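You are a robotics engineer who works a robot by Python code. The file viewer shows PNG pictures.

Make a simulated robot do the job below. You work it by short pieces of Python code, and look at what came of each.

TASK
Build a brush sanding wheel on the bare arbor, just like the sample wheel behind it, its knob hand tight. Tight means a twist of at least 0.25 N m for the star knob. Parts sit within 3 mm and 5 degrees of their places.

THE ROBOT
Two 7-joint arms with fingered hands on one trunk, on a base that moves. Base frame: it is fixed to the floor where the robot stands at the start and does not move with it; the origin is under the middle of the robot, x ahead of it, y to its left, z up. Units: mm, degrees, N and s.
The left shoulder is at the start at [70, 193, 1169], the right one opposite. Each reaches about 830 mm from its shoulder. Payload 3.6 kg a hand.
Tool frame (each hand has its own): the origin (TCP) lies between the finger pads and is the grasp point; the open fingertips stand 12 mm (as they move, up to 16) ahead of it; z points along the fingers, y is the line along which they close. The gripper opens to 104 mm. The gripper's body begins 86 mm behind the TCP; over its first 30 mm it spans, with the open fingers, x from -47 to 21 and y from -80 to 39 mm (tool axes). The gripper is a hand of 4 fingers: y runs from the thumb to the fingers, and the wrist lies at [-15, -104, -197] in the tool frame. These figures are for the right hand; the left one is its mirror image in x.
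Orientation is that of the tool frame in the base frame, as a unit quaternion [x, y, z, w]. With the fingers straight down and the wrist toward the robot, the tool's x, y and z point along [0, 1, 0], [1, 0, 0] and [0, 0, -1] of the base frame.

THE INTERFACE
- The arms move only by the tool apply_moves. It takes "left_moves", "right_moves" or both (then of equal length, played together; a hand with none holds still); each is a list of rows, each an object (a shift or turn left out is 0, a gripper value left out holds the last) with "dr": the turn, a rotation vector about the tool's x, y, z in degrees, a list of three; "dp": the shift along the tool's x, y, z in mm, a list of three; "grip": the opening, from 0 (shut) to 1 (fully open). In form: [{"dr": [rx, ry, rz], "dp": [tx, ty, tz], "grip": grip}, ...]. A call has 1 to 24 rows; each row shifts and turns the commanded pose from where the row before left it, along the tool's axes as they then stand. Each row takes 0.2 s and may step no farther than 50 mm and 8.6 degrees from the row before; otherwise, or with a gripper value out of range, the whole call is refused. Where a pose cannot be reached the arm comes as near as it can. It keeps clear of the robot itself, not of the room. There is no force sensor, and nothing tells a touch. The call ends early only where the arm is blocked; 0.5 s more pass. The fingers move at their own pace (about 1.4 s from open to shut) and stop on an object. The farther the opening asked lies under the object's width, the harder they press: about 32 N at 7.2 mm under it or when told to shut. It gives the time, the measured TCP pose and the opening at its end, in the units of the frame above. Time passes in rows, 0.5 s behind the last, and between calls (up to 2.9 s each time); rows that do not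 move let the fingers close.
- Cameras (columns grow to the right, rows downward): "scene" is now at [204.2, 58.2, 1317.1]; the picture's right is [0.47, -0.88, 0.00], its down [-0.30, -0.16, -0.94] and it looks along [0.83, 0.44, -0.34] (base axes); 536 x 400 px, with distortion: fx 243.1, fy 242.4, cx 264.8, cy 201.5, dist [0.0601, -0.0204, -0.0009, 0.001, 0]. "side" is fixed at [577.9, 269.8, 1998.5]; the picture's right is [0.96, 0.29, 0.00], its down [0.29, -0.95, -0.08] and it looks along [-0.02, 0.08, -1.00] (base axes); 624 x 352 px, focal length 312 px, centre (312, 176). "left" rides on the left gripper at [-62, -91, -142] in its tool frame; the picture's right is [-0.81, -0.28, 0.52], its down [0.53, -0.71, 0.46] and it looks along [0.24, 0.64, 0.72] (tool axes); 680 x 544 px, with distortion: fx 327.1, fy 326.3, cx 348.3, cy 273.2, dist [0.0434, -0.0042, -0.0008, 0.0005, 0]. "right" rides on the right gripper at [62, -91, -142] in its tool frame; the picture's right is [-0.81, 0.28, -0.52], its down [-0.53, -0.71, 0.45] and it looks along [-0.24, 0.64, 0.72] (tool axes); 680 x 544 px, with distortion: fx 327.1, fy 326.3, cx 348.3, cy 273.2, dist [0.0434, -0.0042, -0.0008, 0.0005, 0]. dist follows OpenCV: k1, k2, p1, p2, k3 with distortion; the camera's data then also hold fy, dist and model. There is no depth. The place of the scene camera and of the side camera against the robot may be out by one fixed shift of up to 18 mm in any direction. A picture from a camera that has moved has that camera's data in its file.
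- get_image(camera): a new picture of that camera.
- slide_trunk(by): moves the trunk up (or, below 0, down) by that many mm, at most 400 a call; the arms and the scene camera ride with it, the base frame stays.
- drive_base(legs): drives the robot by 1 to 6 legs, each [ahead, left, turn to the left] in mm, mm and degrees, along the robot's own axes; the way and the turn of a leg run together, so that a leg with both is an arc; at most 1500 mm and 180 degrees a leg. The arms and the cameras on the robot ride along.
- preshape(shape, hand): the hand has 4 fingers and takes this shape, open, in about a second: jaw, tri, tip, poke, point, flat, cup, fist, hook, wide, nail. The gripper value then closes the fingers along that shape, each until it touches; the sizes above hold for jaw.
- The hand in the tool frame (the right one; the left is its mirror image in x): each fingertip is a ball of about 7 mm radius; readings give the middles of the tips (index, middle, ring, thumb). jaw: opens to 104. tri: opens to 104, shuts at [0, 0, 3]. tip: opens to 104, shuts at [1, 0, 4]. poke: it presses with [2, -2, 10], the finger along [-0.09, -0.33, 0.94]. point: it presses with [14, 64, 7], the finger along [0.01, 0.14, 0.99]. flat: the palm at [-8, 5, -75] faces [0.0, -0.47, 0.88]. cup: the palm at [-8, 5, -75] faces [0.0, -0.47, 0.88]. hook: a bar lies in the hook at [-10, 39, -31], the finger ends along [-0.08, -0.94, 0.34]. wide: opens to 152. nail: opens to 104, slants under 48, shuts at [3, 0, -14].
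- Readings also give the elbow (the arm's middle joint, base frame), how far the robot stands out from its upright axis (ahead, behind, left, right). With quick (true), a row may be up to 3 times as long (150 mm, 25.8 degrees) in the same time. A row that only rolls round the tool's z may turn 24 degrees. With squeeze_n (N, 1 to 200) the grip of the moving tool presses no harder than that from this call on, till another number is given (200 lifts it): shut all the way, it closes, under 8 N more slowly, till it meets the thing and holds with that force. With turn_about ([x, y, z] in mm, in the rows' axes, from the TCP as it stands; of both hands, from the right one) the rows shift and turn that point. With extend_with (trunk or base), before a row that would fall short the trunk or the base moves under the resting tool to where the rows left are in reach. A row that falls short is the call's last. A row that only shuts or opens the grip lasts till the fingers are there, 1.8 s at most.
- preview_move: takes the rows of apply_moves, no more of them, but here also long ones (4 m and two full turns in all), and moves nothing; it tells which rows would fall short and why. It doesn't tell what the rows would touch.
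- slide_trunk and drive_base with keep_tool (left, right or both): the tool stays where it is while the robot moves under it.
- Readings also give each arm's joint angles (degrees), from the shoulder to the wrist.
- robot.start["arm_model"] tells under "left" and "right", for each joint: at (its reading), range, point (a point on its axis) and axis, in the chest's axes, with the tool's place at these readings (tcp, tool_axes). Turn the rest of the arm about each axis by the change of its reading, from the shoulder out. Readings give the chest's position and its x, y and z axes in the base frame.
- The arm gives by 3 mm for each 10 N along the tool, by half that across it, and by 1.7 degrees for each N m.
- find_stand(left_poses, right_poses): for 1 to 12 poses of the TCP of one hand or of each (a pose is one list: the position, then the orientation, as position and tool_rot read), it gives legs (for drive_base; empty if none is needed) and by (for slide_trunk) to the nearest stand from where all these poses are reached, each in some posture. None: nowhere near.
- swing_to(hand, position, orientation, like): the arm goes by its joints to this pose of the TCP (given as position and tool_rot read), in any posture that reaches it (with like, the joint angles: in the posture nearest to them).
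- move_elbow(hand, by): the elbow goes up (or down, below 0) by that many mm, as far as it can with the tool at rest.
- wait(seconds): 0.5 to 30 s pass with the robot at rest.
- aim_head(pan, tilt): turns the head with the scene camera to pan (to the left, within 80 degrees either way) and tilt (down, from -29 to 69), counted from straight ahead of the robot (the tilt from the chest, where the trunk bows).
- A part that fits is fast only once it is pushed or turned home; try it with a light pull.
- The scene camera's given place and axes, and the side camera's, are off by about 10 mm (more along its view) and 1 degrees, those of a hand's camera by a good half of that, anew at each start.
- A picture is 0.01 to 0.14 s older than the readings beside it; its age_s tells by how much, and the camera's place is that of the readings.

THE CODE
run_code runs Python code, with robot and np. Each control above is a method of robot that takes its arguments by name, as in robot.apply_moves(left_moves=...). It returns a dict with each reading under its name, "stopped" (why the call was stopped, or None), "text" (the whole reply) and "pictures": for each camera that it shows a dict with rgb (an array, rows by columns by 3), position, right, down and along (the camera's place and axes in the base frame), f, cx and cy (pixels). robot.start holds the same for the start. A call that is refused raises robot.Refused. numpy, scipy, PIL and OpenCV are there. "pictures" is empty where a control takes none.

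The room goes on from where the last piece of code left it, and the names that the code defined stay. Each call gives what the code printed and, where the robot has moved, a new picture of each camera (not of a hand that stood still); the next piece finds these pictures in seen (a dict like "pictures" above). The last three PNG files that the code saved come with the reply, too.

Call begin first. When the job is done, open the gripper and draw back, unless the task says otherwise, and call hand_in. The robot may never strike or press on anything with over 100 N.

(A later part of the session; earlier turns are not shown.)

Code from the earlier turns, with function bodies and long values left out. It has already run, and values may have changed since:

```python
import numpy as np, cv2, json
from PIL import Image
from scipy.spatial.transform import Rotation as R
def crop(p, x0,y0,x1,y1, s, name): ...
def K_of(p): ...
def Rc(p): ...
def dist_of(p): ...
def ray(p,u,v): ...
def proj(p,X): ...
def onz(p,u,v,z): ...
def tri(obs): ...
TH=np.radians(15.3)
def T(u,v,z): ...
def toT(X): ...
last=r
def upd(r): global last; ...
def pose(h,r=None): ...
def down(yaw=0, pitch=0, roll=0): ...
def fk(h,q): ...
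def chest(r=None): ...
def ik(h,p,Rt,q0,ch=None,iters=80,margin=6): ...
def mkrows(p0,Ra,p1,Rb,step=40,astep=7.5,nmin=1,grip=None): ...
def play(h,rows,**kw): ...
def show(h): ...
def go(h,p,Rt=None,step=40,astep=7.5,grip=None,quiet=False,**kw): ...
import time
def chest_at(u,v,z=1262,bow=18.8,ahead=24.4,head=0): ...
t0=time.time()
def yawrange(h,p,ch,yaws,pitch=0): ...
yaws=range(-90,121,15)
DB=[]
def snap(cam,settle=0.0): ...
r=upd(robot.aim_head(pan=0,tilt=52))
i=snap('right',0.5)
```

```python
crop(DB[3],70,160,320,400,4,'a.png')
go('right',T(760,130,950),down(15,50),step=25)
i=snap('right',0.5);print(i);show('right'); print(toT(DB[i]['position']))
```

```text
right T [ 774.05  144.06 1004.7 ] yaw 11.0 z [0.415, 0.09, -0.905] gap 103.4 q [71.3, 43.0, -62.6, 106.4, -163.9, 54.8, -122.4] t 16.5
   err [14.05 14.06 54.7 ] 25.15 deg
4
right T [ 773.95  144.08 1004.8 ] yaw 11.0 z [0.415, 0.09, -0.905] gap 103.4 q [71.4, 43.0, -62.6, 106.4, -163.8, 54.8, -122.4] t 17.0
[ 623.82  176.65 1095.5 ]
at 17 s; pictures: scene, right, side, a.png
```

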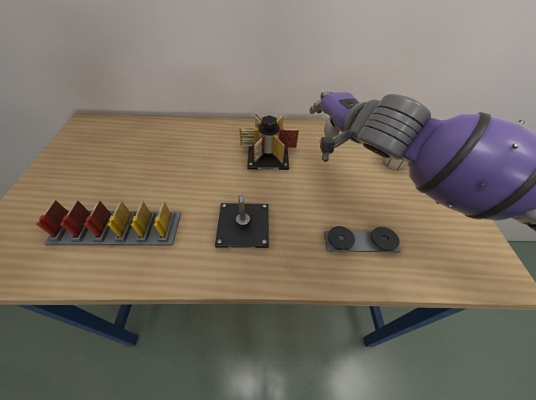

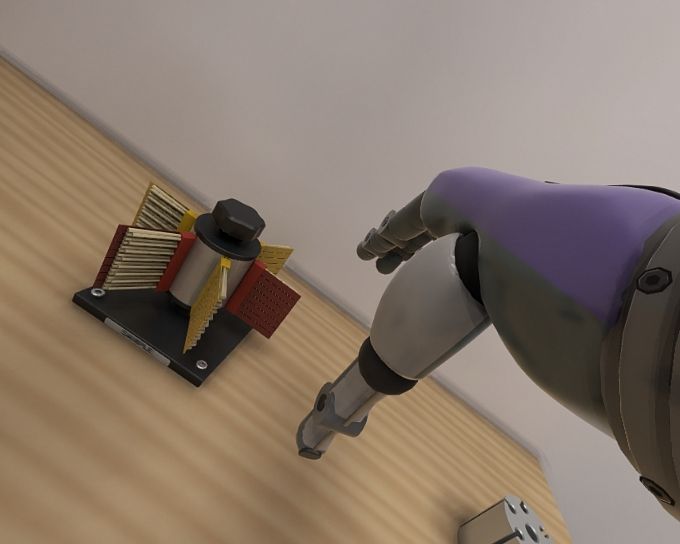

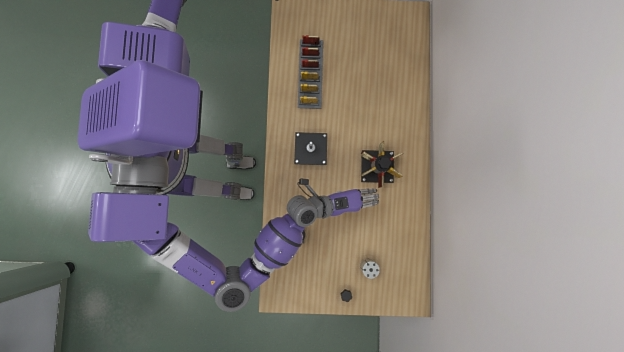

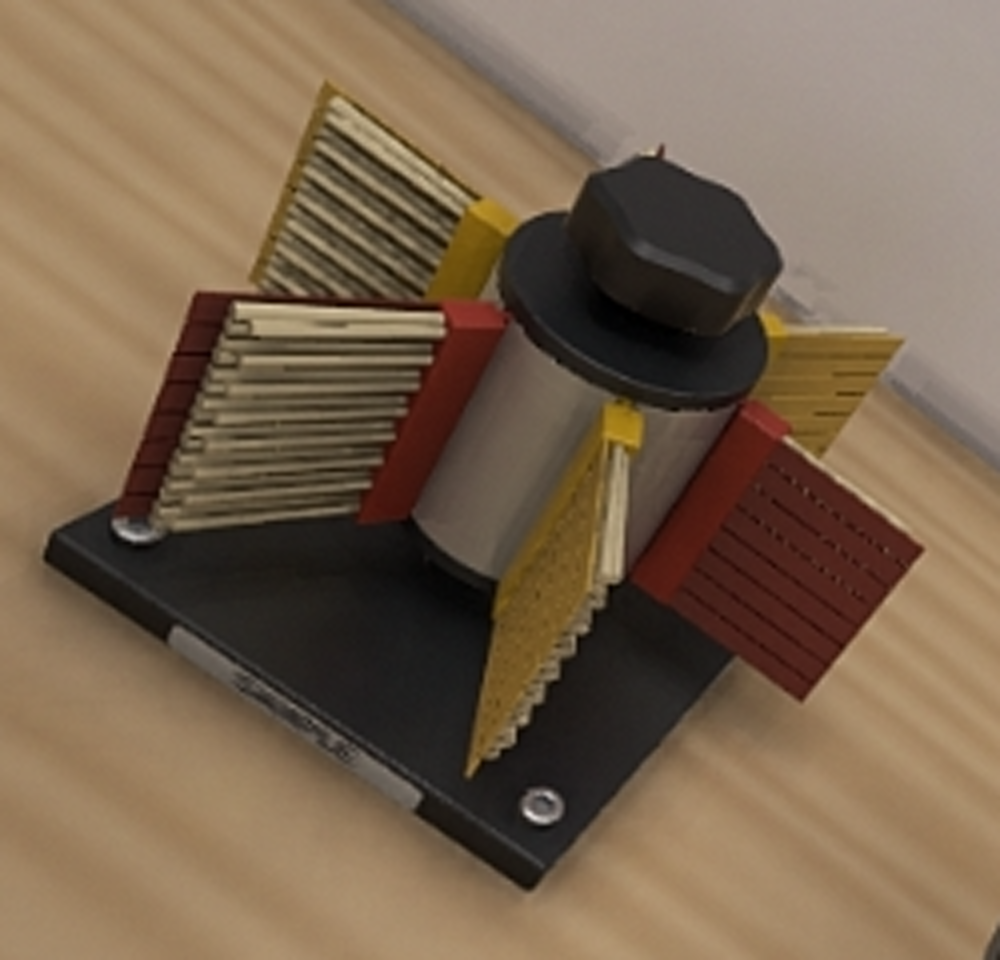

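```python
def play(h,rows,**kw):
    for i in range(0,len(rows),24):
        r=upd(robot.apply_moves(**{h+'_moves':rows[i:i+24]},**kw))
        ex=[l for l in r['text'].split('\n') if not l.startswith(('t:','left_','right_','trunk travel','robot x','stands out','chest ','head pan','at '))]
        if ex: print('   NOTE:',ex)
        if r.get('stopped') or any('short' in l for l in ex): break
    return r
go('right',T(720,120,930),down(5,18),step=20)
i=snap('right',0.5);print(i);show('right'); print(toT(DB[i]['position']))
r=play('right',[{'dp':[0,0,0]}]);show('right')
r=play('right',[{'dp':[0,0,0]}]);show('right')
print(r['text'])
```

```text
NOTE: ['right hand out of reach, approached as far as the arm can: row 1 (row 1: joint 5 at its end (1 is at the shoulder); short by 9.0 mm and 1.0 degrees)', "right joints allow a turn about the tool's z of: [0.0, -40.0]"]
right T [768.4  141.24 998.3 ] yaw 10.5 z [0.4, 0.089, -0.912] gap 103.4 q [71.9, 43.9, -64.5, 106.9, -163.9, 55.0, -120.5] t 17.7
   err [48.4  21.24 68.3 ] 8.51 deg
5
right T [768.45 141.03 998.2 ] yaw 10.5 z [0.4, 0.089, -0.912] gap 103.4 q [71.9, 43.9, -64.5, 106.9, -163.8, 55.0, -120.6] t 18.2
[ 620.19  174.74 1091.4 ]
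   NOTE: ["right joints allow a turn about the tool's z of: [0.0, -40.0]"]
right T [768.42 140.93 998.2 ] yaw 10.5 z [0.4, 0.089, -0.912] gap 103.4 q [71.9, 43.9, -64.5, 106.9, -163.8, 55.0, -120.6] t 18.4
   NOTE: ["right joints allow a turn about the tool's z of: [0.0, -40.0]"]
right T [768.52 140.9  998.2 ] yaw 10.5 z [0.4, 0.089, -0.912] gap 103.4 q [71.9, 43.9, -64.5, 106.9, -163.8, 55.0, -120.6] t 18.7
t: 18.7
left_position: [256.0, 781.8, 1187.0]
left_tool_rot: [0.607, 0.794, 0.0, 0.001]
left_finger_gap: 104.0
left_shape: jaw
left_fingertips: [[-5.7, 57.7, 3.4], [11.0, 58.6, 4.3], [28.1, 60.2, -0.3], [0.3, -58.3, 2.3]]
left_joint angles: [5.1, 63.3, 68.4, 129.0, 85.8, -111.5, 14.7]
left_elbow: [-3.1, 770.2, 1140.1]
right_position: [704.1, 338.7, 998.2]
right_tool_rot: [0.518, 0.829, 0.181, 0.105]
right_finger_gap: 103.4
right_shape: jaw
right_fingertips: [[6.9, 58.0, 3.9], [-11.2, 59.3, 4.1], [-28.6, 59.3, 0.3], [-0.4, -59.2, 2.1]]
right_joint angles: [71.9, 43.9, -64.5, 106.9, -163.8, 55.0, -120.6]
right_elbow: [433.5, -16.8, 1120.7]
right joints allow a turn about the tool's z of: [0.0, -40.0]
trunk travel left (down, up): [-480.0, 56.0]
robot x, y, heading: [96.6, 292.6, 15.4]
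stands out: [667.0, 260.0, 549.0, 464.0]
chest position: [120.3, 301.6, 1262.4]
chest axes: [[0.9134, 0.2491, -0.322], [-0.2631, 0.9648, 0.0], [0.3107, 0.0847, 0.9467]]
head pan, tilt: [0.1, 52.0]
at 19 s; pictures: scene, right, side
```

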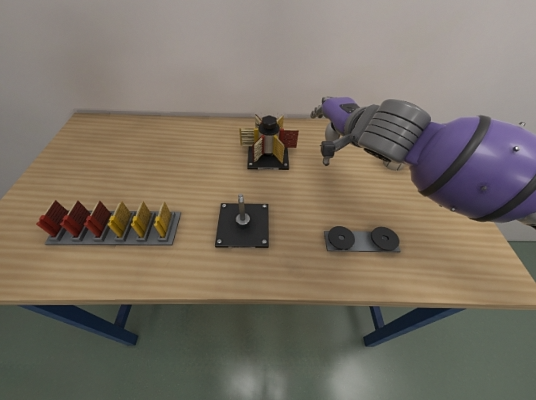

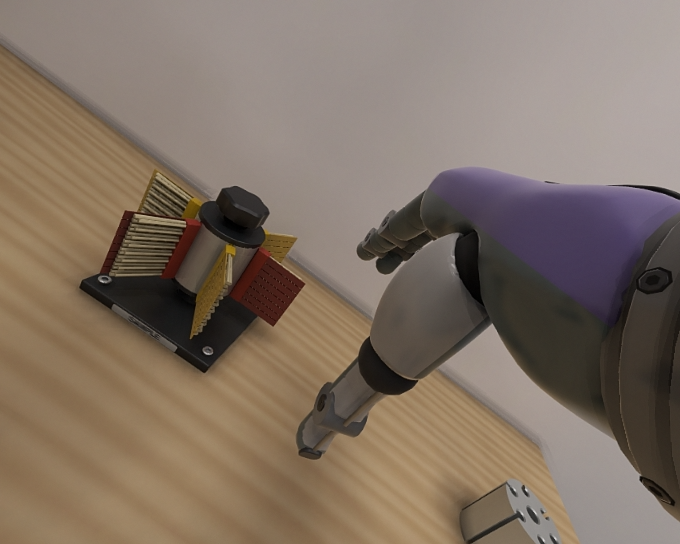

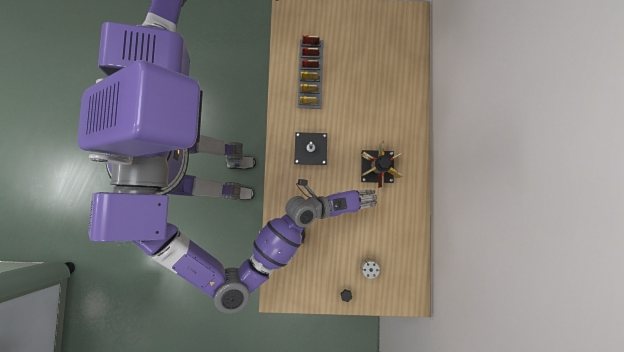

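```python
r=upd(robot.move_elbow(hand='right',by=90));show('right');print(last['right_elbow'])
go('right',T(730,110,930),down(5,15),step=20)
i=snap('right',0.5);print(i);show('right'); print(toT(DB[i]['position']))
```

```text
right T [768.62 140.88 998.4 ] yaw 10.4 z [0.401, 0.087, -0.912] gap 103.4 q [75.9, 45.1, -69.8, 106.9, -164.0, 54.1, -116.6] t 19.3
[442.7, -19.1, 1132.7]
   NOTE: ["right joints allow a turn about the tool's z of: [0.0, -40.0]"]
right T [729.53 110.93 929.8 ] yaw 4.9 z [0.258, 0.019, -0.966] gap 103.4 q [70.6, 47.2, -71.7, 108.2, -163.8, 59.6, -113.3] t 20.7
   err [-0.47  0.93 -0.2 ] 0.22 deg
6
right T [729.53 110.93 929.9 ] yaw 5.0 z [0.259, 0.017, -0.966] gap 103.4 q [70.6, 47.2, -71.7, 108.2, -163.8, 59.6, -113.4] t 21.2
[ 600.46  162.51 1041.9 ]
at 21 s; pictures: scene, right, side
```

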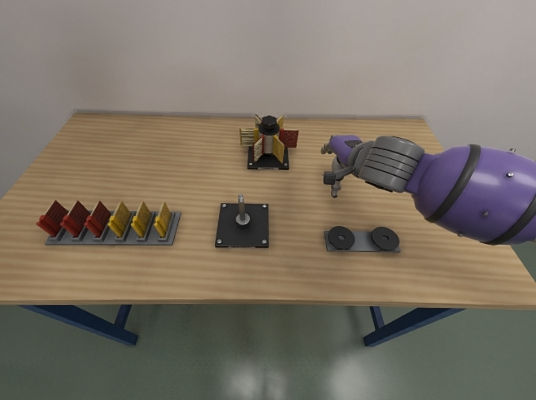

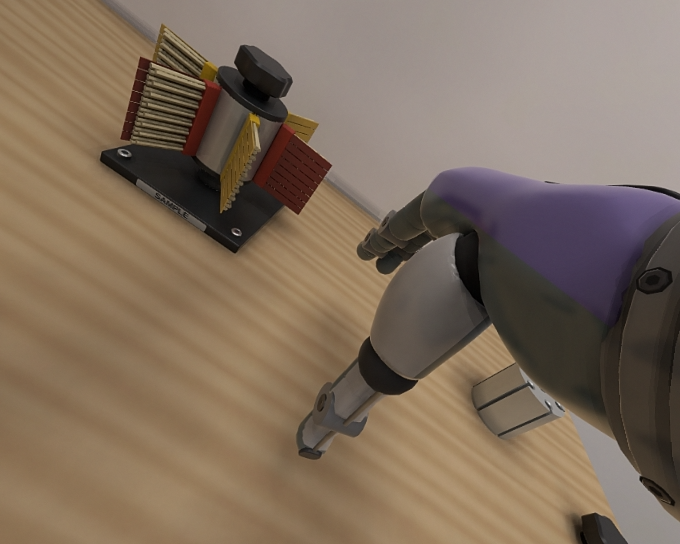

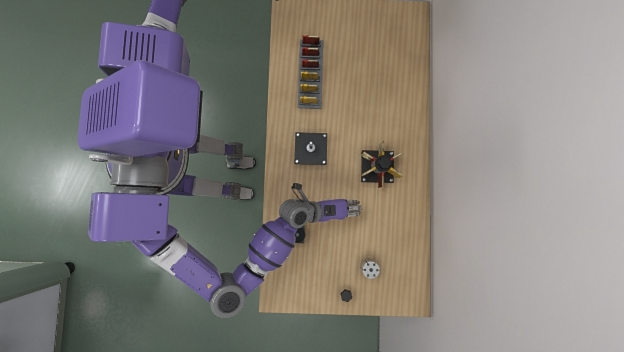

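```python
def crop(p, x0,y0,x1,y1, s, name, gamma=1.0, grid=0, marks=None):
    x0,y0=max(0,int(x0)),max(0,int(y0)); x1,y1=int(x1),int(y1)
    im = p['rgb'][y0:y1, x0:x1]
    im = cv2.resize(im, None, fx=s, fy=s, interpolation=cv2.INTER_CUBIC)
    if gamma!=1: im=(255*(im/255.)**gamma).astype(np.uint8)
    im=np.ascontiguousarray(im)
    if grid:
        for x in range((x0//grid+1)*grid,x1,grid):
            X=int((x-x0+.5)*s); cv2.line(im,(X,0),(X,8),(0,255,255),1); cv2.putText(im,str(x),(X-12,20),0,0.4,(0,255,255),1)
        for y in range((y0//grid+1)*grid,y1,grid):
            Y=int((y-y0+.5)*s); cv2.line(im,(0,Y),(8,Y),(0,255,255),1); cv2.putText(im,str(y),(10,Y+4),0,0.4,(0,255,255),1)
    if marks is not None:
        for m in marks:
            cv2.circle(im,(int(round((m[0]-x0+.5)*s-.5)),int(round((m[1]-y0+.5)*s-.5))),1,(0,255,0),-1)
    if name: Image.fromarray(im).save(name)
    return im
crop(DB[6],90,20,340,260,4,'a.png',0.6)
go('right',T(650,150,1030),down(0,0),step=25)
go('right',T(600,240,1030),down(10,0),step=25)
i=snap('right',0.5);print(i)
go('right',T(560,230,940),down(20,0),step=20)
i=snap('right',0.5);print(i)
Image.fromarray(DB[7]['rgb']).save('b.png')
```

```text
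NOTE: ["right joints allow a turn about the tool's z of: [300.0, -50.0]"]
right T [ 649.54  150.54 1030.  ] yaw 0.2 z [-0.002, -0.001, -1.0] gap 103.4 q [83.4, 43.1, -66.3, 123.0, -138.1, 92.4, -111.2] t 22.9
   err [-0.46  0.54  0.  ] 0.25 deg
   NOTE: ["right joints allow a turn about the tool's z of: [300.0, -50.0]"]
right T [ 604.39  238.26 1030.8 ] yaw 9.7 z [0.003, 0.003, -1.0] gap 103.4 q [84.9, 31.2, -70.9, 126.9, -140.1, 97.7, -107.5] t 24.3
   err [ 4.39 -1.74  0.8 ] 0.37 deg
7
   NOTE: ["right joints allow a turn about the tool's z of: [300.0, -50.0]"]
right T [555.69 230.02 939.5 ] yaw 20.3 z [0.0, 0.0, -1.0] gap 103.4 q [74.4, 38.8, -80.7, 132.1, -152.8, 83.9, -111.7] t 26.4
   err [-4.31  0.02 -0.5 ] 0.29 deg
8
at 27 s; pictures: scene, right, side, a.png, b.png
```

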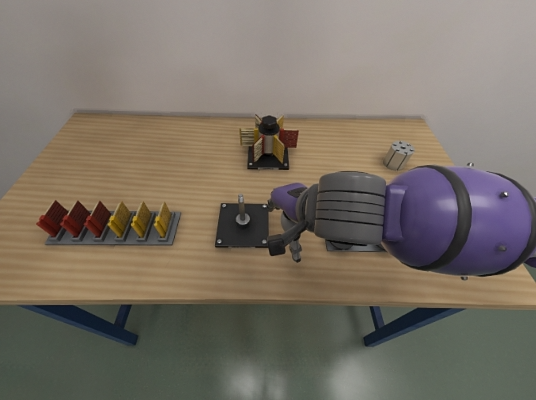

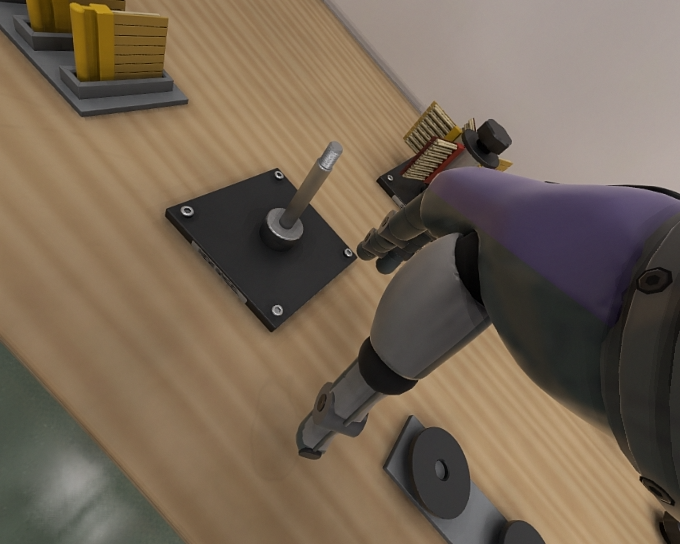

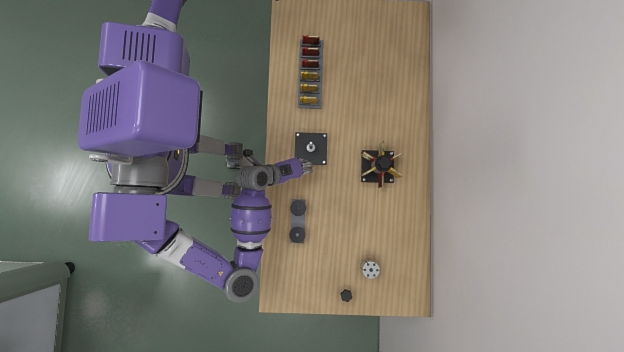

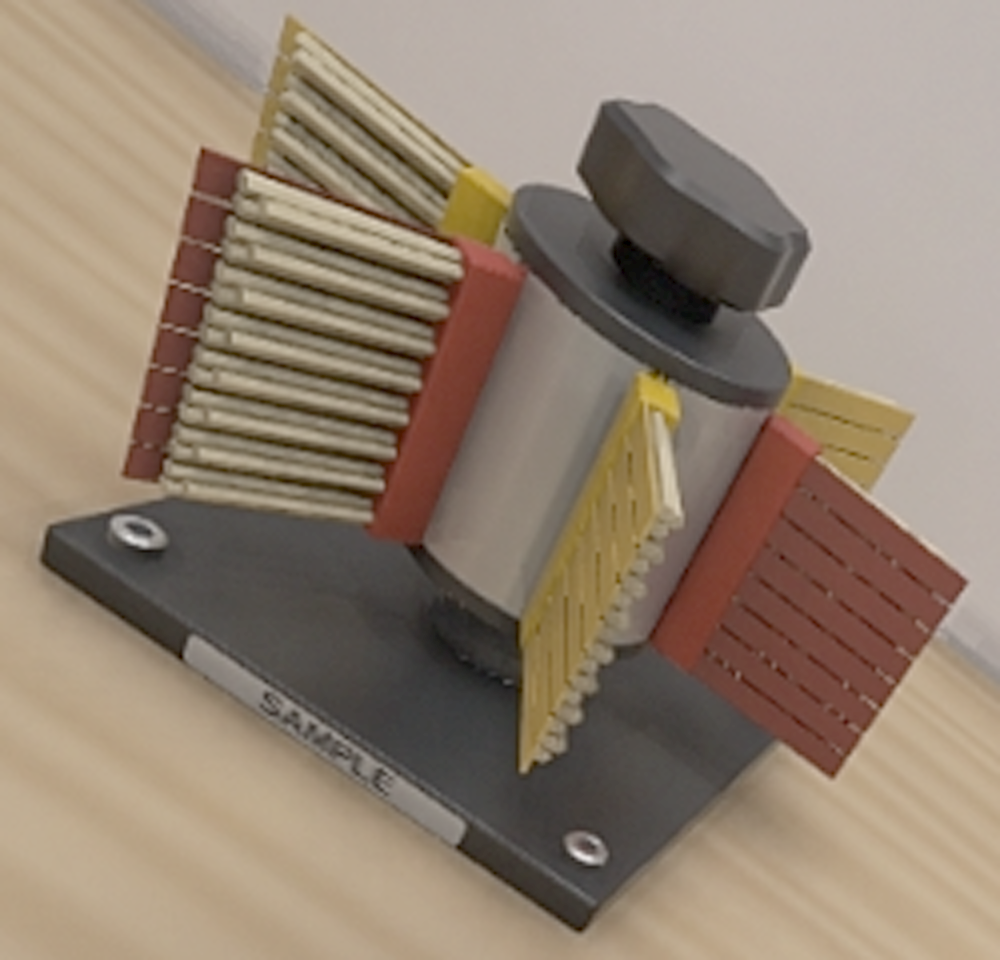

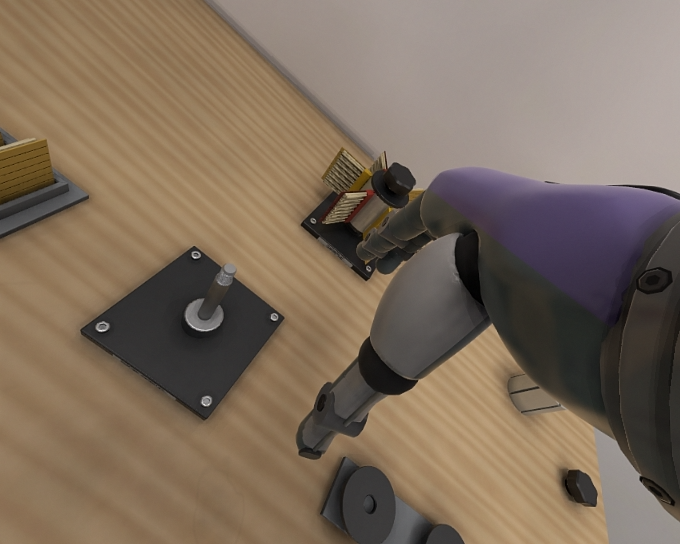

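```python
print(toT(DB[7]['tool'][0]),toT(DB[8]['tool'][0]))
def play(h,rows,**kw):
    for i in range(0,len(rows),24):
        r=upd(robot.apply_moves(**{h+'_moves':rows[i:i+24]},**kw))
        ex=[l for l in r['text'].split('\n') if not l.startswith(('t:','left_','right_','trunk travel','robot x','stands out','chest ','head pan','at ')) and 'joints allow' not in l]
        if ex: print('   NOTE:',ex)
        if r.get('stopped') or any('short' in l for l in ex): r['short']=True; break
    return r
for tgt,Rt in [(T(580,200,1040),down(45,0)),(T(620,230,1050),down(60,-15)),(T(600,280,1040),down(0,-15,-15)),(T(560,280,1020),down(-20,0,0)),(T(540,200,1000),down(-10,-10,-20))]:
    go('right',tgt,Rt,step=20,astep=6)
    i=snap('right',0.6);print(i,toT(DB[i]['tool'][0]-tgt))
def mosaic(ids,name,cols=2,s=1):
    ims=[cv2.resize(DB[i]['rgb'],None,fx=s,fy=s,interpolation=cv2.INTER_AREA) for i in ids]
    while len(ims)%cols: ims.append(np.zeros_like(ims[0]))
    Image.fromarray(np.vstack([np.hstack(ims[k:k+cols]) for k in range(0,len(ims),cols)])).save(name)
mosaic([9,10,11,12],'a.png')
```

```text
[ 604.53  238.02 1030.9 ] [555.69 230.02 939.4 ]
right T [ 579.37  199.08 1040.8 ] yaw 45.2 z [-0.002, 0.004, -1.0] gap 103.4 q [89.0, 50.2, -71.5, 129.9, -117.4, 68.8, -146.2] t 28.5
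   err [-0.63 -0.92  0.8 ] 0.30 deg
9 [-0.75 -0.58  0.8 ]
right T [ 621.53  230.05 1047.2 ] yaw 59.9 z [-0.133, -0.23, -0.964] gap 103.4 q [98.3, 32.1, -74.9, 105.0, -100.5, 80.3, -168.8] t 30.4
   err [ 1.53  0.05 -2.8 ] 0.43 deg
10 [ 1.87  0.16 -2.5 ]
right T [ 600.98  279.21 1040.6 ] yaw -0.3 z [-0.249, -0.259, -0.933] gap 103.4 q [110.1, 12.3, -91.1, 103.4, -111.8, 101.5, -97.5] t 33.5
   err [ 0.98 -0.79  0.6 ] 0.33 deg
11 [ 0.57 -0.78  0.3 ]
right T [ 559.66  283.57 1020.7 ] yaw -20.1 z [0.002, 0.005, -1.0] gap 103.4 q [115.3, 11.8, -102.7, 122.6, -119.0, 101.4, -49.3] t 35.7
   err [-0.34  3.57  0.7 ] 0.33 deg
12 [-0.34  3.57  0.6 ]
right T [ 541.23  196.86 1000.  ] yaw -10.0 z [-0.222, -0.316, -0.922] gap 103.4 q [117.2, 19.5, -108.0, 123.7, -110.5, 100.0, -74.2] t 37.7
   err [ 1.23 -3.14  0.  ] 0.49 deg
13 [ 1.24 -2.73  0.  ]
at 38 s; pictures: scene, right, side, a.png
```

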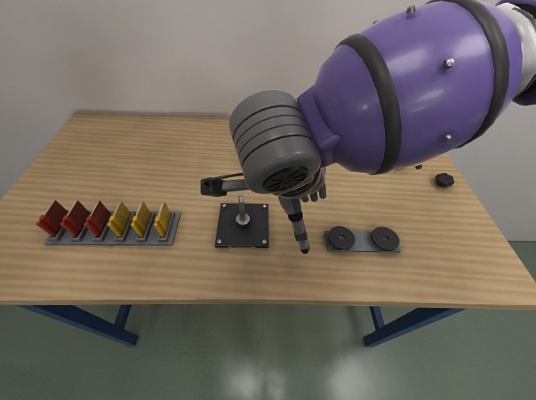

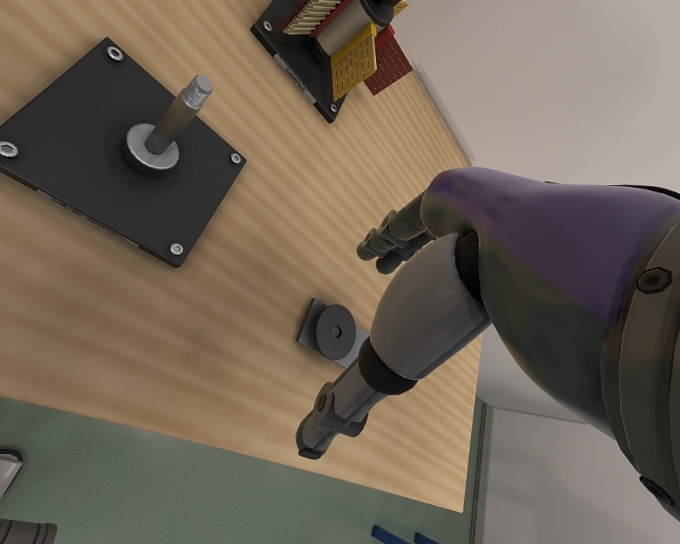

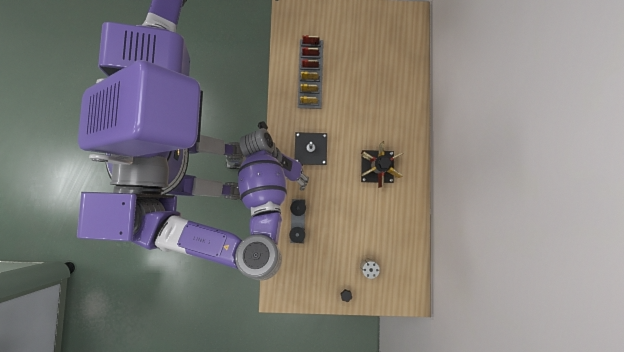

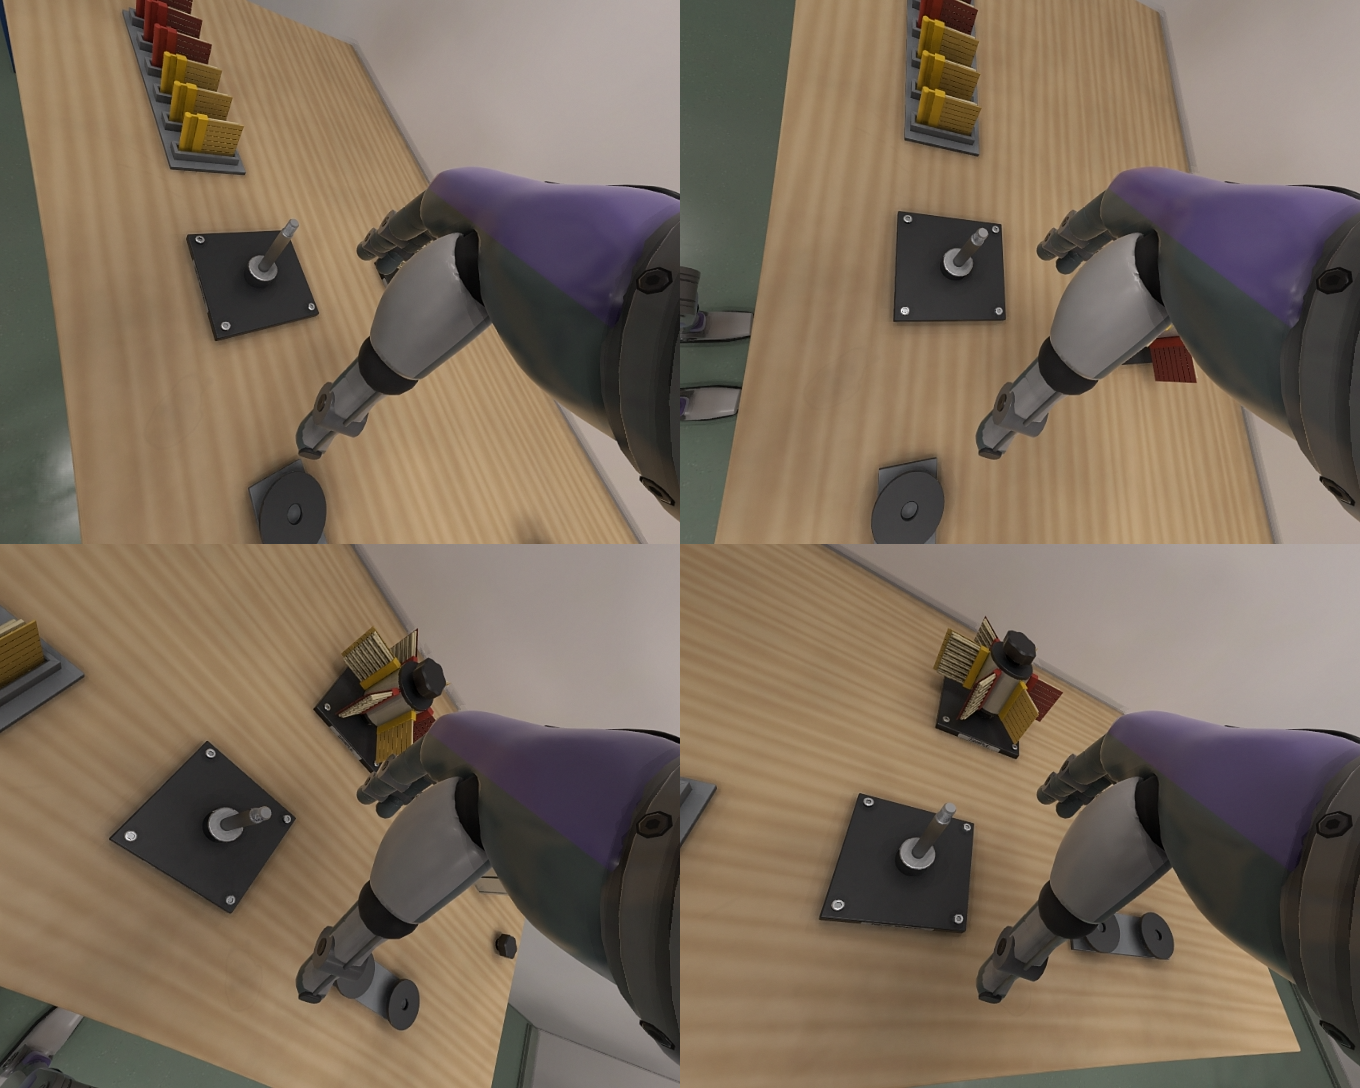

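```python
from scipy.optimize import least_squares
for i in range(len(DB)):
    p=DB[i]
    if p['cam']!='right': continue
    tp,tR=p['tool']; print(i,tR.inv().apply(p['position']-tp), R.from_matrix(tR.as_matrix().T@Rc(p)).as_rotvec(degrees=True))
def blob(p,u,v,rad):
    x0,y0=int(round(u))-rad,int(round(v))-rad
    im=p['rgb'][max(y0,0):y0+2*rad+1,max(x0,0):x0+2*rad+1].astype(np.float32); x0=max(x0,0);y0=max(y0,0)
    s=6; im=cv2.resize(im,None,fx=s,fy=s,interpolation=cv2.INTER_CUBIC)
    g=im[...,2]-1.2*np.clip(im[...,0]-im[...,2]-8,0,None)
    bg=np.percentile(im[...,2],25); m=(g>bg+32).astype(np.uint8)
    m=cv2.morphologyEx(m,cv2.MORPH_CLOSE,np.ones((9,9),np.uint8))
    n,lab,st,ce=cv2.connectedComponentsWithStats(m)
    if n<2: return None
    k=1+np.argmax(st[1:,4]); pts=np.argwhere(lab==k)[:,::-1].astype(np.int32)
    hull=cv2.convexHull(pts);M=cv2.moments(hull)
    if M['m00']==0: return None
    return np.array([x0+(M['m10']/M['m00']+.5)/s-.5,y0+(M['m01']/M['m00']+.5)/s-.5])
# A0 near-left, A1 far-left, A2 far-right, A3 near-right ; S0 near-left, S3 near-right
man={2:dict(A1=(11,257),A2=(121,311),A3=(27,410),S0=(177,204),S3=(245,247)),
3:dict(S3=(205,361)),4:dict(S0=(98,293),S3=(201,365)),5:dict(S0=(104,279),S3=(208,351)),6:dict(S0=(124,153),S3=(236,232)),
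7:dict(A0=(102,326),A1=(196,255),A2=(274,317),A3=(206,401),S0=(313,220),S3=(368,268)),
8:dict(A0=(187,211),A1=(279,174),A2=(347,252),A3=(277,310),S0=(390,178)),
9:dict(A0=(200,239),A2=(311,307),A3=(225,326)),
10:dict(A0=(227,218),A1=(315,229),A2=(318,311),A3=(225,311)),
11:dict(A0=(130,292),A1=(211,209),A2=(286,275),A3=(230,356),S0=(327,163)),
12:dict(A0=(157,361),A1=(188,258),A2=(287,283),A3=(278,374),S0=(266,176),S3=(335,203)),
13:dict(A0=(8,149),A1=(114,53),A2=(235,158),A3=(176,249),S0=(267,26),S3=(333,107))}
OBS=[];tiles=[]
for i,d in man.items():
    for k,(u,v) in d.items():
        b=blob(DB[i],u,v,10 if k[0]=='A' or i in(3,4,5,6) else 6)
        if b is None: print('none',i,k);continue
        OBS.append((i,k,b))
        t=crop(DB[i],u-12,v-12,u+13,v+13,5,None,0.8,marks=[b]); t2=np.zeros((125,125,3),np.uint8); t2[:t.shape[0],:t.shape[1]]=t; cv2.putText(t2,f'{i}{k}',(2,12),0,0.4,(255,255,0),1); tiles.append(t2)
def tilesave(tiles,name,cols=9):
    tiles=list(tiles)
    while len(tiles)%cols: tiles.append(np.zeros_like(tiles[0]))
    Image.fromarray(np.vstack([np.hstack(tiles[k:k+cols]) for k in range(0,len(tiles),cols)])).save(name)
tilesave(tiles,'a.png')
```

```text
0 [  61.91  -90.87 -143.39] [-33.33  48.1  142.53]
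2 [  63.03  -90.78 -141.49] [-33.26  48.24 142.48]
3 [  61.53  -88.43 -142.5 ] [-33.27  48.24 142.49]
4 [  61.99  -89.28 -141.47] [-33.29  48.21 142.55]
5 [  62.31  -89.26 -141.26] [-33.45  48.08 142.44]
6 [  61.81  -90.77 -140.72] [-33.34  48.19 142.43]
7 [  62.62  -91.05 -141.56] [-33.42  48.12 142.56]
8 [  61.57  -90.34 -141.6 ] [-33.25  48.18 142.68]
9 [  61.82  -88.96 -140.75] [-33.63  48.04 142.45]
10 [  62.47  -90.75 -143.09] [-33.25  48.12 142.69]
11 [  61.84  -90.19 -140.8 ] [-33.29  48.29 142.59]
12 [  60.99  -89.58 -142.3 ] [-33.4   48.36 142.64]
13 [  62.17  -89.88 -141.13] [-33.36  48.28 142.51]
at 38 s; pictures: a.png
```

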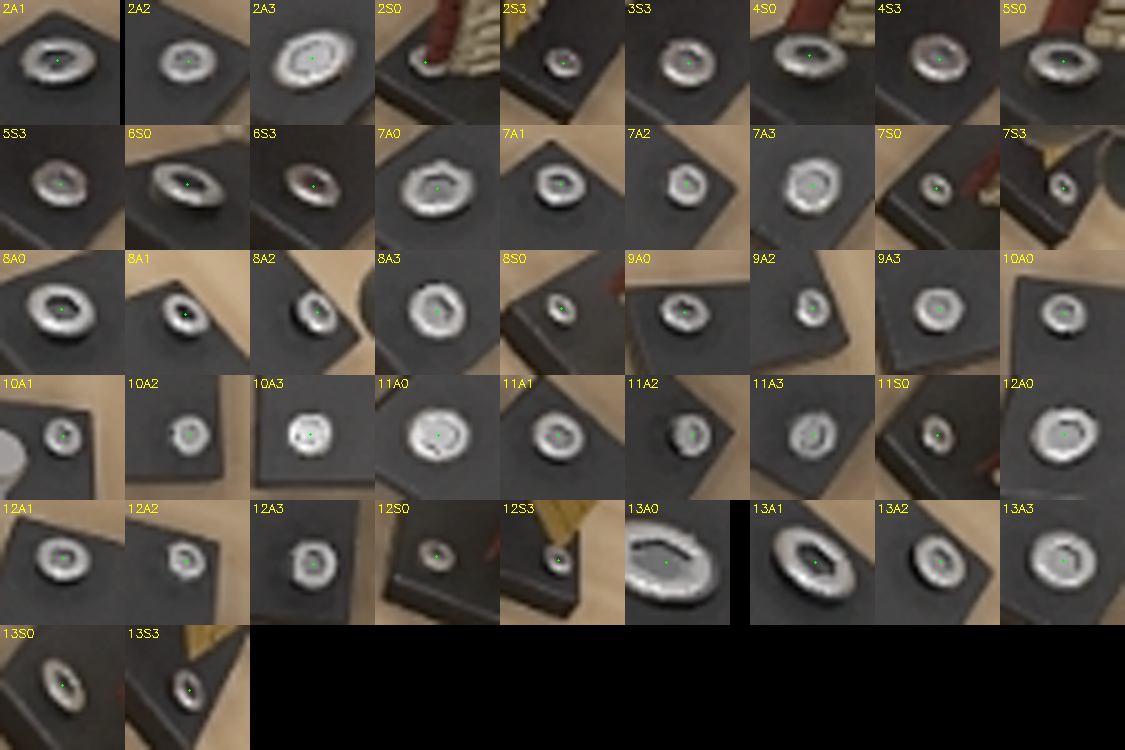

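```python
OBS=[o for o in OBS if (o[0],o[1]) not in [(2,'S0'),(13,'A0')]]
RM={'right':R.from_rotvec([-33.35,48.2,142.55],degrees=True)}
CM={'right':np.array([62,-90,-141.7])}
def campose(p,src):
    if src=='pic': return np.array(p['position'],float),Rc(p)
    tp,tR=p['tool']; c=tp+tR.apply(CM[p['cam']]); M=(tR*RM[p['cam']])
    if src=='tool': return c,M.as_matrix()
    return (c+p['position'])/2, R.concatenate([M,R.from_matrix(Rc(p))]).mean().as_matrix()
def prj(p,c,M,X):
    Xc=(np.atleast_2d(X)-c)@M; x=Xc[:,0]/Xc[:,2];y=Xc[:,1]/Xc[:,2];k=dist_of(p);r2=x*x+y*y
    f=1+k[0]*r2+k[1]*r2**2
    xd=x*f+2*k[2]*x*y+k[3]*(r2+2*x*x); yd=y*f+k[2]*(r2+2*y*y)+2*k[3]*x*y
    return np.stack([p['f']*xd+p['cx'],p.get('fy',p['f'])*yd+p['cy']],-1)
def BA(OBS,src,sp=None,sr=0.1,verbose=True):
    names=sorted({o[1] for o in OBS}); views=sorted({o[0] for o in OBS}); cams=sorted({DB[i]['cam'] for i in views})
    X0=np.array([tri([(DB[i],*b) for i,k,b in OBS if k==n])[0] for n in names])
    base={i:campose(DB[i],src) for i in views}
    nc=6*len(cams);nx=3*len(names)
    def unpack(x):
        X=x[nc:nc+nx].reshape(-1,3);out={}
        for j,i in enumerate(views):
            c,M=base[i]; m=x[6*cams.index(DB[i]['cam']):][:6]
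            c=c+M@m[:3]; M=M@R.from_rotvec(m[3:],degrees=True).as_matrix()
            if sp:
                d=x[nc+nx+6*j:][:6]; c=c+d[:3]; M=R.from_rotvec(d[3:],degrees=True).as_matrix()@M
            out[i]=(c,M)
        return X,out
    def f(x):
        X,out=unpack(x)
        res=[(prj(DB[i],*out[i],X[names.index(k)])[0]-b)/0.25 for i,k,b in OBS]
        res=np.concatenate(res)
        pri=x[:nc]/np.tile([6,6,6,1,1,1],len(cams))
        if sp: pri=np.r_[pri,x[nc+nx:]/np.tile([sp,sp,sp,sr,sr,sr],len(views))]
        return np.r_[res,pri]
    x0=np.r_[np.zeros(nc),X0.ravel(),np.zeros(6*len(views) if sp else 0)]
    s=least_squares(f,x0); X,out=unpack(s.x)
    sd=np.sqrt(np.diag(np.linalg.inv(s.jac.T@s.jac)))
    rms=np.sqrt(np.mean(s.fun[:2*len(OBS)]**2))*0.25
    if verbose:
        print(src,sp,'rms px %.2f'%rms,'cost %.1f'%s.cost,'mount',s.x[:nc],'sd',sd[:nc])
        for j,n in enumerate(names): print('  ',n,toT(X[j]),sd[nc+3*j:][:3])
        if sp: print(s.x[nc+nx:].reshape(-1,6))
    return dict(mount={c:s.x[6*j:6*j+6] for j,c in enumerate(cams)},X=dict(zip(names,X)),poses=out)
for src in('pic','tool','avg'): BA(OBS,src)
for src in('pic','tool'): B=BA(OBS,src,0.6)
```

```text
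pic None rms px 0.45 cost 148.4 mount [ 1.16  6.42 -4.94  0.48 -0.15 -0.33] sd [0.32 0.37 0.21 0.05 0.05 0.03]
   A0 [570.98 365.84 864.29] [0.15 0.18 0.4 ]
   A1 [670.26 366.75 864.69] [0.21 0.18 0.4 ]
   A2 [671.61 267.11 863.76] [0.21 0.15 0.39]
   A3 [571.76 266.37 864.32] [0.14 0.14 0.38]
   S0 [822.02 308.21 861.99] [0.24 0.23 0.37]
   S3 [823.18 207.67 861.74] [0.41 0.2  0.5 ]
tool None rms px 0.75 cost 411.2 mount [ 0.78  5.93 -6.18  0.42 -0.13 -0.21] sd [0.32 0.37 0.21 0.05 0.05 0.03]
   A0 [571.18 367.41 863.54] [0.15 0.18 0.4 ]
   A1 [671.97 368.15 862.84] [0.21 0.18 0.4 ]
   A2 [672.5  267.71 862.7 ] [0.21 0.15 0.39]
   A3 [572.12 267.14 862.93] [0.14 0.14 0.38]
   S0 [820.96 308.89 863.49] [0.24 0.23 0.37]
   S3 [821.02 208.24 863.4 ] [0.41 0.2  0.49]
avg None rms px 0.47 cost 161.5 mount [ 0.97  6.18 -5.56  0.45 -0.14 -0.27] sd [0.32 0.37 0.21 0.05 0.05 0.03]
   A0 [571.08 366.62 863.92] [0.15 0.18 0.4 ]
   A1 [671.12 367.45 863.77] [0.21 0.18 0.4 ]
   A2 [672.06 267.41 863.24] [0.21 0.15 0.39]
   A3 [571.94 266.75 863.62] [0.14 0.14 0.38]
   S0 [821.49 308.54 862.74] [0.24 0.23 0.37]
   S3 [822.07 207.95 862.6 ] [0.41 0.2  0.49]
pic 0.6 rms px 0.06 cost 8.9 mount [ 0.22  7.77 -4.95  0.57 -0.01 -0.14] sd [1.11 1.22 0.91 0.15 0.14 0.16]
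   A0 [571.21 366.08 863.03] [0.85 0.77 1.69]
   A1 [671.33 366.63 862.77] [0.81 0.82 1.7 ]
   A2 [671.95 266.54 862.48] [0.74 0.73 1.62]
   A3 [571.85 266.04 862.64] [0.74 0.72 1.63]
   S0 [821.23 307.64 862.71] [0.91 0.99 1.74]
   S3 [821.89 207.37 862.5 ] [1.2  0.88 1.77]
[[ 0.18 -0.41 -0.44 -0.1   0.02 -0.06]
 [ 0.11  0.04  0.09  0.01 -0.02 -0.  ]
 [ 0.02 -0.09 -0.04 -0.03 -0.    0.01]
 [-0.05 -0.07 -0.28 -0.02  0.03 -0.02]
 [-0.09  0.29  0.35  0.05 -0.02  0.04]
 [ 0.2   0.07 -0.36 -0.02  0.02  0.05]
 [ 0.27 -0.02  0.24  0.01 -0.06 -0.05]
 [-0.39 -0.19 -0.07 -0.02  0.07 -0.01]
 [-0.04  0.07 -0.09 -0.    0.01 -0.03]
 [-0.12  0.35  0.54  0.04 -0.04  0.02]
 [-0.1   0.17 -0.06  0.02 -0.02  0.07]
 [ 0.01 -0.21  0.11 -0.01  0.01 -0.01]]
tool 0.6 rms px 0.07 cost 16.1 mount [-0.74  8.16 -4.7   0.59 -0.   -0.11] sd [1.11 1.22 0.91 0.15 0.14 0.16]
   A0 [571.   366.7  862.12] [0.86 0.77 1.69]
   A1 [671.2  367.26 861.87] [0.81 0.82 1.7 ]
   A2 [671.78 267.07 861.63] [0.74 0.73 1.62]
   A3 [571.64 266.57 861.7 ] [0.74 0.72 1.63]
   S0 [820.85 308.22 862.16] [0.91 0.99 1.73]
   S3 [821.41 207.93 861.84] [1.2  0.89 1.77]
[[-0.26  0.   -0.52 -0.03  0.11  0.05]
 [ 0.71  0.25  0.57  0.05 -0.14 -0.  ]
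 [ 0.06  0.08  0.11  0.01 -0.02  0.01]
 [ 0.07 -0.14 -0.36 -0.04  0.02 -0.03]
 [-0.59  0.1  -0.23 -0.01  0.07  0.07]
 [-0.56 -0.09 -0.32 -0.04  0.11  0.05]
 [ 0.19 -0.19  0.14  0.01 -0.02 -0.09]
 [ 0.46 -0.17 -0.34 -0.06 -0.06 -0.03]
 [-0.35  0.07  0.39  0.04  0.05 -0.05]
 [-0.05  0.49  0.2   0.07 -0.01  0.01]
 [ 0.16 -0.39  0.46 -0.05 -0.12 -0.04]
 [ 0.17 -0.02 -0.09  0.    0.02  0.03]]
at 38 s; pictures: none, as the robot has not moved
```

```python
B=BA(OBS,'pic',0.28,0.045)
MOUNT={'right':B['mount']['right']}
for tgt,Rt in [(T(560,30,1000),down(0,0)),(T(550,-20,935),down(0,0)),(T(600,-70,950),down(40,-10))]:
    go('right',tgt,Rt,step=25,astep=6)
    i=snap('right',0.6);print(i)
for tgt,Rt in [(T(720,-190,1010),down(-20,0)),(T(740,-230,960),down(-10,0)),(T(720,-290,950),down(0,0))]:
    go('right',tgt,Rt,step=25,astep=6)
    i=snap('right',0.6);print(i)
mosaic([14,15,16,17],'a.png');mosaic([18,19],'b.png')
```

```text
pic 0.28 rms px 0.10 cost 22.1 mount [ 0.39  7.32 -5.18  0.54 -0.04 -0.2 ] sd [0.71 0.78 0.51 0.09 0.09 0.09]
   A0 [571.08 366.19 863.33] [0.44 0.42 0.95]
   A1 [671.09 366.78 863.16] [0.44 0.44 0.96]
   A2 [671.88 266.74 862.77] [0.41 0.39 0.91]
   A3 [571.78 266.18 862.99] [0.38 0.38 0.93]
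   S0 [821.24 307.87 862.66] [0.5  0.53 0.94]
   S3 [822.1  207.52 862.39] [0.71 0.47 0.99]
[[ 0.12 -0.41 -0.24 -0.09  0.   -0.04]
 [ 0.1   0.07  0.09  0.01 -0.02  0.  ]
 [ 0.02 -0.06 -0.04 -0.01 -0.   -0.  ]
 [-0.08 -0.1  -0.2  -0.02  0.02 -0.01]
 [-0.07  0.27  0.25  0.04 -0.02  0.03]
 [ 0.07  0.06 -0.24 -0.    0.02  0.02]
 [ 0.31 -0.04  0.22  0.01 -0.05 -0.04]
 [-0.32 -0.09 -0.11 -0.02  0.05  0.01]
 [-0.01  0.05 -0.03  0.    0.   -0.01]
 [-0.04  0.27  0.25  0.04 -0.02  0.02]
 [-0.07  0.21 -0.03  0.03 -0.    0.04]
 [-0.02 -0.22  0.07 -0.02 -0.   -0.02]]
right T [ 558.87   28.65 1000.  ] yaw -0.3 z [0.004, 0.001, -1.0] gap 103.5 q [121.1, 76.1, -118.1, 142.0, -138.5, 66.2, -101.4] t 40.1
   err [-1.13 -1.35  0.  ] 0.43 deg
14
right T [548.42 -19.4  936.4 ] yaw -0.2 z [-0.006, 0.001, -1.0] gap 103.5 q [112.3, 83.7, -122.6, 136.3, -149.6, 54.1, -105.2] t 42.0
   err [-1.58  0.6   1.4 ] 0.37 deg
15
   NOTE: ['right hand out of reach, approached as far as the arm can: row 6 (row 6: joint 7 at its end (1 is at the shoulder); short by 8.0 mm and 4.0 degrees)']
right T [588.21 -57.76 945.5 ] yaw 30.2 z [-0.104, -0.073, -0.992] gap 103.5 q [126.6, 79.8, -130.6, 114.5, -101.1, 38.7, -172.8] t 44.2
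   err [-11.79  12.24  -4.5 ] 10.13 deg
16
right T [ 719.77 -190.79 1011.6 ] yaw -20.3 z [-0.002, -0.005, -1.0] gap 103.5 q [125.2, 70.4, -120.5, 89.2, -113.2, 48.2, -129.0] t 47.0
   err [-0.23 -0.79  1.6 ] 0.46 deg
17
right T [ 741.04 -229.37  961.5 ] yaw -9.9 z [-0.004, 0.002, -1.0] gap 103.5 q [114.6, 65.9, -119.0, 70.8, -92.4, 33.1, -159.3] t 48.6
   err [1.04 0.63 1.5 ] 0.26 deg
18
   NOTE: ['right hand out of reach, approached as far as the arm can: row 2 (row 2: joint 7 at its end (1 is at the shoulder); short by 21.0 mm and 3.0 degrees)']
right T [ 734.95 -249.37  955.2 ] yaw -6.4 z [-0.001, 0.002, -1.0] gap 103.5 q [104.0, 68.4, -103.8, 66.9, -88.6, 35.7, -173.0] t 50.1
   err [14.95 40.63  5.2 ] 6.38 deg
19
at 51 s; pictures: scene, right, side, a.png, b.png
```

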